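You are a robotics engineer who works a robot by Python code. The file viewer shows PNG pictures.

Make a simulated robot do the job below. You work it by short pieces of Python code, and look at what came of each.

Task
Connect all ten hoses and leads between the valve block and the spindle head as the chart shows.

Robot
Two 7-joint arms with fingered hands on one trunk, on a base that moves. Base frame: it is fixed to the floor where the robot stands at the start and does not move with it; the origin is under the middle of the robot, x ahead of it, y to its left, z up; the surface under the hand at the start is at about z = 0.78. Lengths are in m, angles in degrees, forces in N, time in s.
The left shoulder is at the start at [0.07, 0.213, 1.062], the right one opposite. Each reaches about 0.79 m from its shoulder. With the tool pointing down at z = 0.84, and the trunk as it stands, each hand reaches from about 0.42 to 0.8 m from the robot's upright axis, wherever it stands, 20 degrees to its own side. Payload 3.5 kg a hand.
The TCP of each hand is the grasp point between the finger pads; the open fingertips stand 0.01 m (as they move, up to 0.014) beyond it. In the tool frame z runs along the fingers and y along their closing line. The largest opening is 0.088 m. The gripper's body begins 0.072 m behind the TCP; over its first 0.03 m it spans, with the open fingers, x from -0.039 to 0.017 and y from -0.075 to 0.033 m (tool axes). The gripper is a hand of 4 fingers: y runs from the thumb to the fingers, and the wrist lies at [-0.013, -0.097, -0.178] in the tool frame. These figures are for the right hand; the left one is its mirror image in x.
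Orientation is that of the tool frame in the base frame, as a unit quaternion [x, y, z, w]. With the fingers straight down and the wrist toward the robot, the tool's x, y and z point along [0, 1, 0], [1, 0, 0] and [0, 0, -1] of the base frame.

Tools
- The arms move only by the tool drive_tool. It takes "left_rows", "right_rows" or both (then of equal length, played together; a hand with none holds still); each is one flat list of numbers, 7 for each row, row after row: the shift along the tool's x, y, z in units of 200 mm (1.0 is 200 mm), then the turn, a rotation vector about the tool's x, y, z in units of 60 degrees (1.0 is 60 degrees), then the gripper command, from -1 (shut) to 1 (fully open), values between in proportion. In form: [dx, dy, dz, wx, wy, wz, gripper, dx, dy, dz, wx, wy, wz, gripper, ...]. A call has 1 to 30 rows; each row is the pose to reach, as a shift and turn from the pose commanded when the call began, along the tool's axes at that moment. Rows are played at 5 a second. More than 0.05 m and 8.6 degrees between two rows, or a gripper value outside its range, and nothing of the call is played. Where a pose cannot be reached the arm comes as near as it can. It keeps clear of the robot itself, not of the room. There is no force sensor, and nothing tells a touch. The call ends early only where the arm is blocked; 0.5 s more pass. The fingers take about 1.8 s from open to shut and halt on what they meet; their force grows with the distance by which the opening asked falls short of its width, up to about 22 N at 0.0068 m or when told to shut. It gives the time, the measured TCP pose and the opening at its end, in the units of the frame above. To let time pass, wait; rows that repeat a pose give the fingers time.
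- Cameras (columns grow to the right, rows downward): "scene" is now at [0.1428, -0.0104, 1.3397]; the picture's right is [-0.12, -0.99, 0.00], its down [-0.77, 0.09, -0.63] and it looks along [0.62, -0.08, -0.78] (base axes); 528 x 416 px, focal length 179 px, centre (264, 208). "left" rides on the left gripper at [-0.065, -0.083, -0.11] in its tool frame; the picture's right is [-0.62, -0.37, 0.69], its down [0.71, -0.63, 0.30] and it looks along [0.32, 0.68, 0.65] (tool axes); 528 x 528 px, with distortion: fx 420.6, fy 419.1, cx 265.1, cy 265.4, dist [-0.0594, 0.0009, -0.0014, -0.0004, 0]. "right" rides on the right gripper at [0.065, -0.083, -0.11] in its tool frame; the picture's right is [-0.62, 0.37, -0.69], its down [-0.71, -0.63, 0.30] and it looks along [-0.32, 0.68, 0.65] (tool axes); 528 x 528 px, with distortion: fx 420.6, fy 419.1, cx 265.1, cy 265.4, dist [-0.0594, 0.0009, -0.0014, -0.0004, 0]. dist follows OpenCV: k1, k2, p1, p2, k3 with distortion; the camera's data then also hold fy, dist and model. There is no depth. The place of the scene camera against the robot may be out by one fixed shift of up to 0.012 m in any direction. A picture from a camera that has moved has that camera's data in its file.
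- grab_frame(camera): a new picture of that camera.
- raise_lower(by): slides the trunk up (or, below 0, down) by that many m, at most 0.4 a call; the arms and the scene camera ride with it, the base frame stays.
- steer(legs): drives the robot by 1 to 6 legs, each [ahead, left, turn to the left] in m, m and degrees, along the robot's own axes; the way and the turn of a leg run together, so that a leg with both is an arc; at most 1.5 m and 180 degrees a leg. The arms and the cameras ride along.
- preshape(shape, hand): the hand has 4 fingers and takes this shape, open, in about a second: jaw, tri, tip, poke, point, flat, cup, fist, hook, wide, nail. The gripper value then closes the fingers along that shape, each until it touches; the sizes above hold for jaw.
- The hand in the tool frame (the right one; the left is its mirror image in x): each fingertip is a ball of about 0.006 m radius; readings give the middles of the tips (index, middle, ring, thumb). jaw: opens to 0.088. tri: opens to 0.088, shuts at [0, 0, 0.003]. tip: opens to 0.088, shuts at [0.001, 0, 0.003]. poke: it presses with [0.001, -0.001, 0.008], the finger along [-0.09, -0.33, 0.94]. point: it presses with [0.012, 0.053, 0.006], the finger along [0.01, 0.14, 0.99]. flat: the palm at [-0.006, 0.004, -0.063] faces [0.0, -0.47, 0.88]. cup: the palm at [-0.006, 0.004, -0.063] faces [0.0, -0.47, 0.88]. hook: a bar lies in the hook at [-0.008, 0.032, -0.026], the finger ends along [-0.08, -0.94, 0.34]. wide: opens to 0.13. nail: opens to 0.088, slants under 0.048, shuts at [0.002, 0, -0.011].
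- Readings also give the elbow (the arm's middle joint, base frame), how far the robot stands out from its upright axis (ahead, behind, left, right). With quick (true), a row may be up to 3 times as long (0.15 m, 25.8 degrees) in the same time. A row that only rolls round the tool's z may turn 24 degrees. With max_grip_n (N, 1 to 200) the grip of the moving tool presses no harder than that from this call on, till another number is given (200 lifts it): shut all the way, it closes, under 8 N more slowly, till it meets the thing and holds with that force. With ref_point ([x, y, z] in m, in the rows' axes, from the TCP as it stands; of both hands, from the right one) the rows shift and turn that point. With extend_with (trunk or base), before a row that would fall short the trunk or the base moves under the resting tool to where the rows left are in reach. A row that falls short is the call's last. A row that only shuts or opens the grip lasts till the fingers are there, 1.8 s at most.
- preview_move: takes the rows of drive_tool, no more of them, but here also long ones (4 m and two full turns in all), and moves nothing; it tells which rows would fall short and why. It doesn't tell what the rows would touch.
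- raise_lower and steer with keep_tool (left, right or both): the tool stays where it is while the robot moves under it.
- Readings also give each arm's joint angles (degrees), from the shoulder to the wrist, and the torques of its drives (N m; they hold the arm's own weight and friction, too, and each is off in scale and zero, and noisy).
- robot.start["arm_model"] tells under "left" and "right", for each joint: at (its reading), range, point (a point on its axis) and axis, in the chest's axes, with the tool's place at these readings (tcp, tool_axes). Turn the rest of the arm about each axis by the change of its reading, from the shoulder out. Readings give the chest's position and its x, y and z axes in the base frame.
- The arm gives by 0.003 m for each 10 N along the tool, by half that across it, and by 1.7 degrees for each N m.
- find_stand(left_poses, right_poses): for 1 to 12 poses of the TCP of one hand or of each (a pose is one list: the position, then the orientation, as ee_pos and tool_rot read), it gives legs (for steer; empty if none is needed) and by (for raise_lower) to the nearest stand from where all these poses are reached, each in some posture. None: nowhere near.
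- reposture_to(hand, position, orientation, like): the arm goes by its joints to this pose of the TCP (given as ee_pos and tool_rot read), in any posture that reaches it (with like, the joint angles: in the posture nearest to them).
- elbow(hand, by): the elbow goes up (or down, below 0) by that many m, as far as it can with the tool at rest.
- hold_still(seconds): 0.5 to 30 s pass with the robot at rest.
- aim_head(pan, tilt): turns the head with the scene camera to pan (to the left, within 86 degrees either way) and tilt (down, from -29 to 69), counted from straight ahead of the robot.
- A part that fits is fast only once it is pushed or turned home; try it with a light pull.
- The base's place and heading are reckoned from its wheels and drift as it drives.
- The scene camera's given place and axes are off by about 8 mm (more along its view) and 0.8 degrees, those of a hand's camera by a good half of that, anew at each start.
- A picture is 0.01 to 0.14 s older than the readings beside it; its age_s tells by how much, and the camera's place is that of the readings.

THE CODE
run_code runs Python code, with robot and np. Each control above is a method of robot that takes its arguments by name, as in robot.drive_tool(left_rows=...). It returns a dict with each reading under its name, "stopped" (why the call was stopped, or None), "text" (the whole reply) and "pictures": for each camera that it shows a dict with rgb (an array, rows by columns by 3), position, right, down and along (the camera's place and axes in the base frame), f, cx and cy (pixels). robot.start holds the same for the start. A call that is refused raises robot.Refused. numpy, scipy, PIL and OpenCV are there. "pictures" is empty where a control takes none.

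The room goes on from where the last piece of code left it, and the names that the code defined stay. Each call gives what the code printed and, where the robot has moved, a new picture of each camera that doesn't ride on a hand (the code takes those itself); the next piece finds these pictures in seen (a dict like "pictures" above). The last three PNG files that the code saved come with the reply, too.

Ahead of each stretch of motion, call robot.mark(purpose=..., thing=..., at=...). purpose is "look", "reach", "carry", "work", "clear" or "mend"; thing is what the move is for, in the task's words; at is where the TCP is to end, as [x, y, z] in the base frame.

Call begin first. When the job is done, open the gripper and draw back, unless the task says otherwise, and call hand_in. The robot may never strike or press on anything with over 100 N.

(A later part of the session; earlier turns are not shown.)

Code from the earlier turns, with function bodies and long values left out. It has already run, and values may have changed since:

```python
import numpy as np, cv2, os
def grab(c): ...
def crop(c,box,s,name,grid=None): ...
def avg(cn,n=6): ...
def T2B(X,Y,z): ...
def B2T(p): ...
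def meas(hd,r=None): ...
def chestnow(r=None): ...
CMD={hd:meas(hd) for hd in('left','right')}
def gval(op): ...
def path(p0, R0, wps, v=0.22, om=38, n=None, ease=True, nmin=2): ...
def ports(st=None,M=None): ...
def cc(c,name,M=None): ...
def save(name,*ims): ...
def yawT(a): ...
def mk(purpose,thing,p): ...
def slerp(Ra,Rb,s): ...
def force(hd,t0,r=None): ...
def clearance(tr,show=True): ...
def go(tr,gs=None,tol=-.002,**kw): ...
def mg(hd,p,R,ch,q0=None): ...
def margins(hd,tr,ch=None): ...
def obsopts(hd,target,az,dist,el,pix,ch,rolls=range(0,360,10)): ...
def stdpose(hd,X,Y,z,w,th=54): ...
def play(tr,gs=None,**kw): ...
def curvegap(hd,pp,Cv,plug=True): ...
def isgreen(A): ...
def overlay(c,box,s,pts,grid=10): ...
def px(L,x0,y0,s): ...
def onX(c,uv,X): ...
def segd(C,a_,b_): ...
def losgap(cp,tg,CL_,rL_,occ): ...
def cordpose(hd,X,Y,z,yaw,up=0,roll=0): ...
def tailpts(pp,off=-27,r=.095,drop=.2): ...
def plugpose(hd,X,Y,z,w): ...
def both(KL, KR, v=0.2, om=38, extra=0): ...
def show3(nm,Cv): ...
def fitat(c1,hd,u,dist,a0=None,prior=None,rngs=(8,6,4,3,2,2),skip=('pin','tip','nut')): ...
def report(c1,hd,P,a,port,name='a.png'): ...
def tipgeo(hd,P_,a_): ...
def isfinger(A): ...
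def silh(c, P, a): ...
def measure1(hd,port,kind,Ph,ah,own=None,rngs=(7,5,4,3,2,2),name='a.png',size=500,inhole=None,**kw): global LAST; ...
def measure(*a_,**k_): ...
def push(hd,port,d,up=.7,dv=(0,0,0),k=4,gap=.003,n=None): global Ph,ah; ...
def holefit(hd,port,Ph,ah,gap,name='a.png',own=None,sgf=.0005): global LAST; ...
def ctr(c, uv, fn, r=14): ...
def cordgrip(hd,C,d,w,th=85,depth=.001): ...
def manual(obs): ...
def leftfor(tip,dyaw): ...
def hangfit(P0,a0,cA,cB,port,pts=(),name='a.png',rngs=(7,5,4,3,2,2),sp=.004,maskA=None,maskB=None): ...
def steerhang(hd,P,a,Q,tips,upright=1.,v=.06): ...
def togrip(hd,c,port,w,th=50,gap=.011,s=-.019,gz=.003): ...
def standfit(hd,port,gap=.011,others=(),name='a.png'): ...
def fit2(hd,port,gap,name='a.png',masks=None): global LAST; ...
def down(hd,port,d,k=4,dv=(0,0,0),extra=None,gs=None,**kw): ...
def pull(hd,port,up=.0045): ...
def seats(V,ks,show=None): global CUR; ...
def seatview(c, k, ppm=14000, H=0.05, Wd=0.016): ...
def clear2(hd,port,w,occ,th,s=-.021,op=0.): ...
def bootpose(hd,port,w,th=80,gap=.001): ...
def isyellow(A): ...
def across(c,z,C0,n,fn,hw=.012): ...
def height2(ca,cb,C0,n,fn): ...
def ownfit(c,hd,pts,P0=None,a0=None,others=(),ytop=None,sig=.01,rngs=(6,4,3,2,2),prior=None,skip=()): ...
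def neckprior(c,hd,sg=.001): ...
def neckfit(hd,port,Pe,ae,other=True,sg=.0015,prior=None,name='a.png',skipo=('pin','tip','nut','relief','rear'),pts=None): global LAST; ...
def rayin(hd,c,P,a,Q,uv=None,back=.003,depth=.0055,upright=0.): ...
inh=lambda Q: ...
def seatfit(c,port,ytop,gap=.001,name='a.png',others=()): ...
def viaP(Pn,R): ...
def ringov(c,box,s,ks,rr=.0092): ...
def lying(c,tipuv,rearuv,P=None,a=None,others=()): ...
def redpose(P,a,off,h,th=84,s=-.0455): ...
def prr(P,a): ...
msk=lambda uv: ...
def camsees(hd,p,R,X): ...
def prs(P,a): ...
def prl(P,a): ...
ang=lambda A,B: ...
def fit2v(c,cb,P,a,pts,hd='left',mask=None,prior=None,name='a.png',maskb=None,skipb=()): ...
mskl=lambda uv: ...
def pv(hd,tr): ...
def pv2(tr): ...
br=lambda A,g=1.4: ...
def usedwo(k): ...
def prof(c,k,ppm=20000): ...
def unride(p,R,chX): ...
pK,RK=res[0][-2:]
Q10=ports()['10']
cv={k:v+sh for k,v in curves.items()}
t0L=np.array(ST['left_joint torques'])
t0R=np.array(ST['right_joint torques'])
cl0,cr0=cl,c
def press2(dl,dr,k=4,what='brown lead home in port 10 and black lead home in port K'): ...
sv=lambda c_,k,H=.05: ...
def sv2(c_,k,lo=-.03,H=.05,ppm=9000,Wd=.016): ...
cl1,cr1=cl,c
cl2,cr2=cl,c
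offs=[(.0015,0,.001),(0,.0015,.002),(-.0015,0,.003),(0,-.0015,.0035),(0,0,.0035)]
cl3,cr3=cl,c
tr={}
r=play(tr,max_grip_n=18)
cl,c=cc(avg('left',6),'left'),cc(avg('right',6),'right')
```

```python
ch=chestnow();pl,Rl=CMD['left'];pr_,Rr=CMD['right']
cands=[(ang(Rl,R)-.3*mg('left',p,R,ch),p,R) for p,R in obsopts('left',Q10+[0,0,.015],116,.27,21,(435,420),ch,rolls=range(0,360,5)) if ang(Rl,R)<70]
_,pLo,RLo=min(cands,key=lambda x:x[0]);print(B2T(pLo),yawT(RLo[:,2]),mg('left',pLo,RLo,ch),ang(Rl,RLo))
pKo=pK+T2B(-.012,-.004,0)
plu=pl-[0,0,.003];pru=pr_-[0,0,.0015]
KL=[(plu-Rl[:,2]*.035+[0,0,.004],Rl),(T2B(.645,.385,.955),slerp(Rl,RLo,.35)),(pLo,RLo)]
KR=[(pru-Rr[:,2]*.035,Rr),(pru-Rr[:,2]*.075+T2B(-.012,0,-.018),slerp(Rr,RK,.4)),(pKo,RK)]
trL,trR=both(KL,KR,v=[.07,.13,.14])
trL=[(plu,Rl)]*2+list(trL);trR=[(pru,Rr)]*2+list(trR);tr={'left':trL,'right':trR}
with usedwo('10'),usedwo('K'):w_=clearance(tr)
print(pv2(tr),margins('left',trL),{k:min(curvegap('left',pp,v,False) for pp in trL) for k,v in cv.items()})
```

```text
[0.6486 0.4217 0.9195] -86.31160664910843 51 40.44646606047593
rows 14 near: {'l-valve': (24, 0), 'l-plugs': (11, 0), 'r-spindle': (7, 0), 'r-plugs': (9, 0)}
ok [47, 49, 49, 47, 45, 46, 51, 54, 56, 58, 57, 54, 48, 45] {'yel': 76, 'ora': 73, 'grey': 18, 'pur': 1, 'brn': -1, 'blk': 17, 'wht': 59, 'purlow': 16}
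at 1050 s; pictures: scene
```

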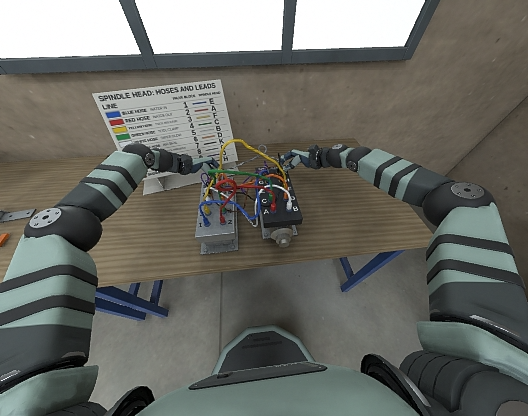

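```python
KL=[(plu-Rl[:,2]*.035+[0,0,.006],Rl),(T2B(.648,.385,.972),slerp(Rl,RLo,.3)),(pLo,RLo)]
trL,trR=both(KL,KR,v=[.07,.13,.14])
trL=[(plu,Rl)]*2+list(trL);trR=[(pru,Rr)]*2+list(trR);tr={'left':trL,'right':trR}
print([curvegap('left',pp,cv['pur'],False) for pp in trL])
mk('clear','brown lead at 10 and black lead at K',pLo)
r=go(tr,{'left':[gval(.018)]*len(trL),'right':[gval(.028)]*len(trR)},tol=-.01)
print(r['stopped'],r['left_opening'],r['right_opening'])
cl,c=cc(avg('left',10),'left'),cc(avg('right',10),'right')
save('a.png',br(cl['rgb']),c['rgb'])
save('b.png',*[br(seatview(cl,k,ppm=11000),1.6) for k in ('7','9','10')],*[br(seatview(c,k,ppm=11000),1.6) for k in ('K','H')])
```

```text
[1, 1, 5, 8, 11, 10, 14, 32, 45, 51, 54, 51, 49, 49]
rows 14 near: {'l-valve': (24, 0), 'l-plugs': (5, 0), 'r-spindle': (7, 0), 'r-plugs': (4, 2)}
None 0.0179 0.0274
at 1054 s; pictures: scene, a.png, b.png
```

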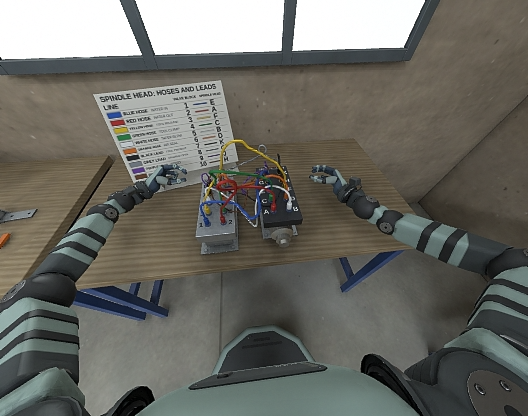

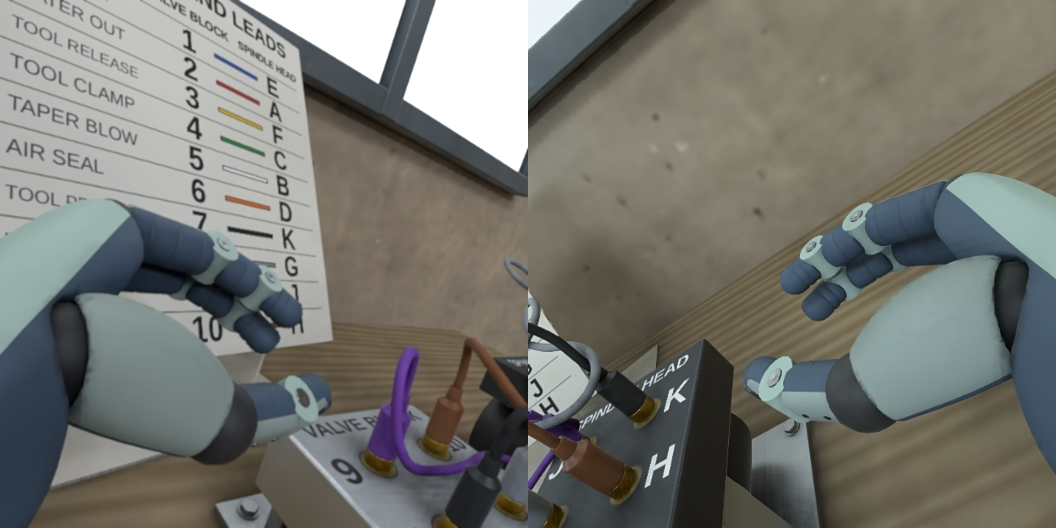

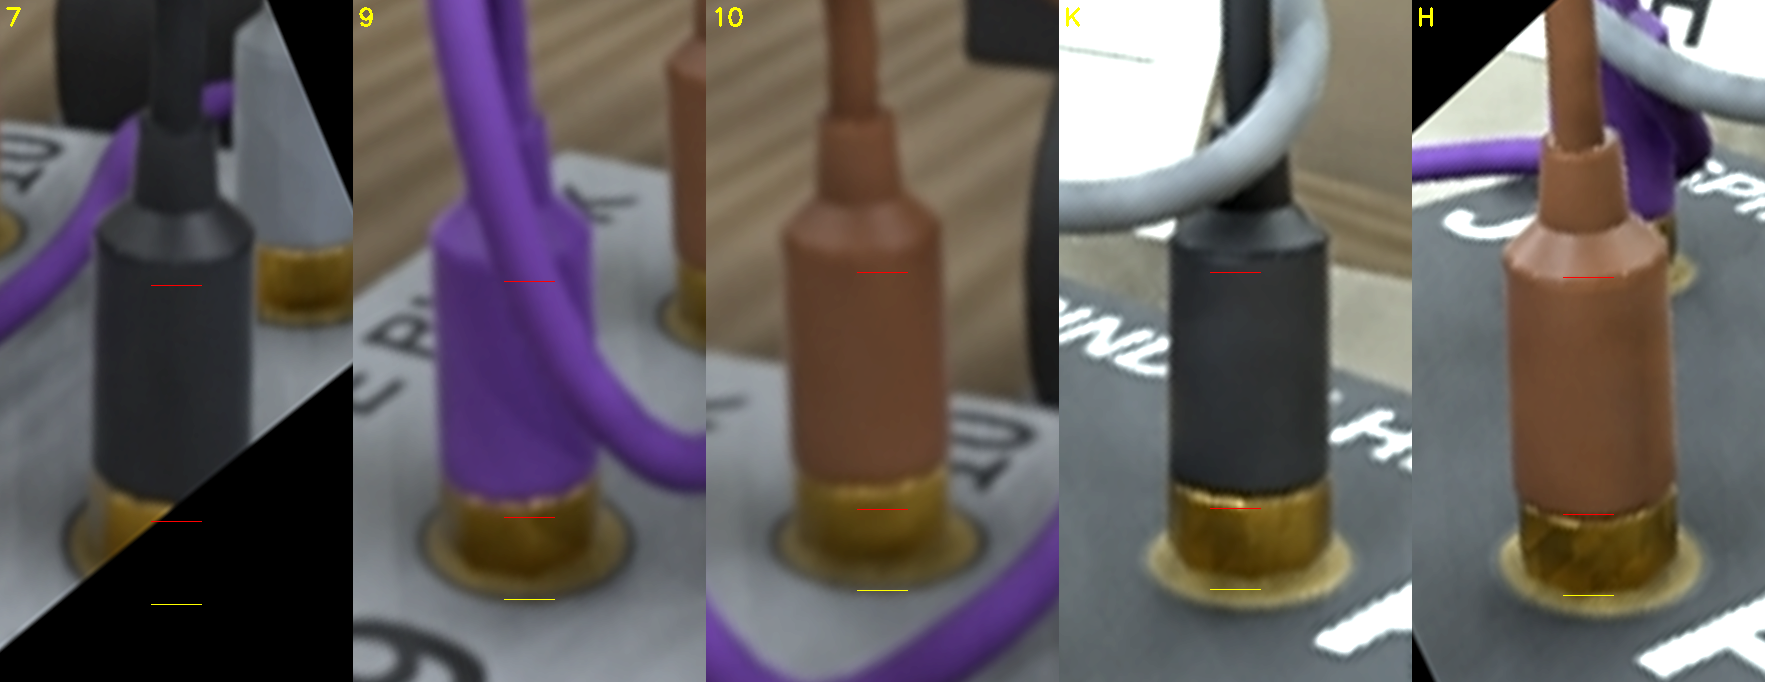

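```python
pLe,RLe=stdpose('left',.55,.57,1.02,-72,th=70);pRe,RRe=stdpose('right',.54,-.17,1.02,55,th=72)
trL,trR=both([(T2B(.61,.485,.96),slerp(CMD['left'][1],RLe,.45)),(pLe,RLe)],[(T2B(.575,-.095,.965),slerp(CMD['right'][1],RRe,.45)),(pRe,RRe)],v=.15)
tr={'left':trL,'right':trR};n=len(trL)
print(pv2(tr),margins('left',trL),margins('right',trR))
mk('clear','hoses and leads',pLe)
gl=[float(v) for v in np.interp(range(n),[0,2,n-1],[gval(.018),gval(.022),1])];gr=[float(v) for v in np.interp(range(n),[0,1,n-1],[gval(.028),gval(.032),1])]
r=go(tr,{'left':gl,'right':gr},tol=.02)
print(r['stopped'],r['left_opening'],r['right_opening'])
cs=cc(avg('scene',10),'scene');cl,c=cc(avg('left',5),'left'),cc(avg('right',5),'right')
save('a.png',crop(cs,(90,70,320,265),5,None));save('b.png',br(cl['rgb']),c['rgb'])
```

```text
ok [54, 58, 59, 64, 62, 58, 55, 54, 54] [42, 40, 37, 35, 34, 33, 33, 34, 34]
rows 9 near: {}
None 0.0613 0.0749
at 1068 s; pictures: scene, a.png, b.png
```

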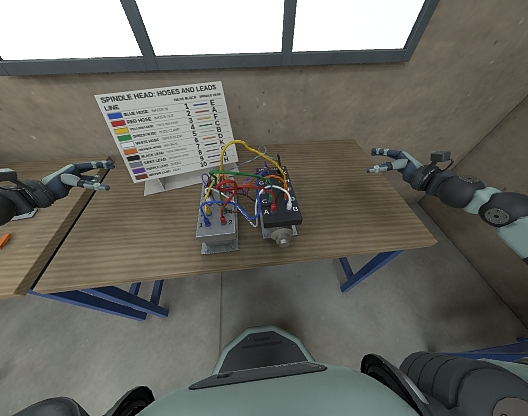

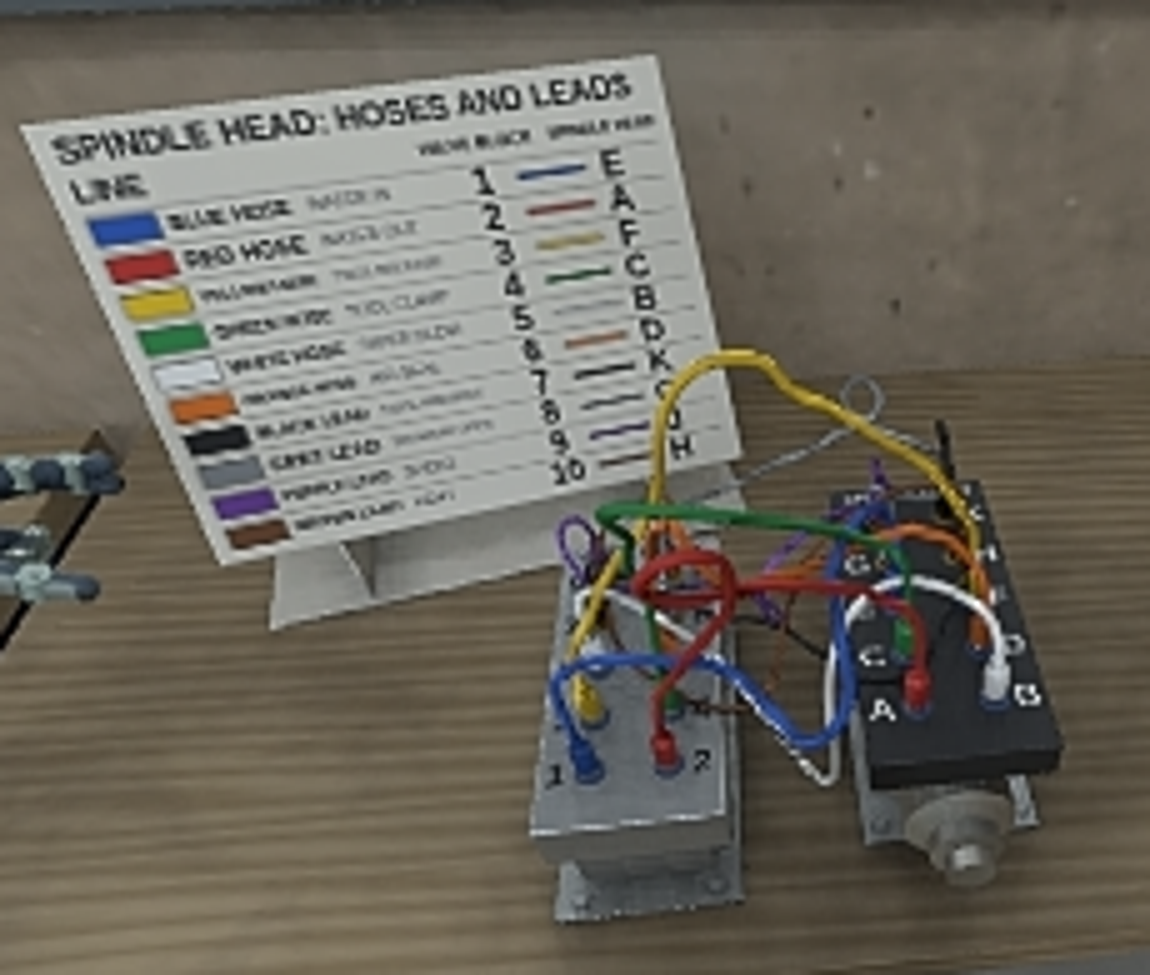

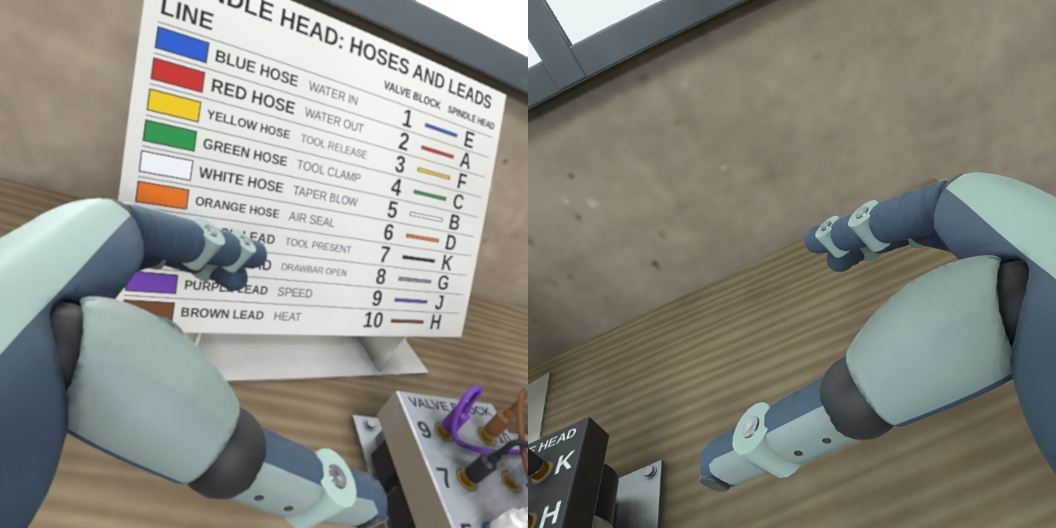

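Request:
hand_in()

```text
Handed in.
```

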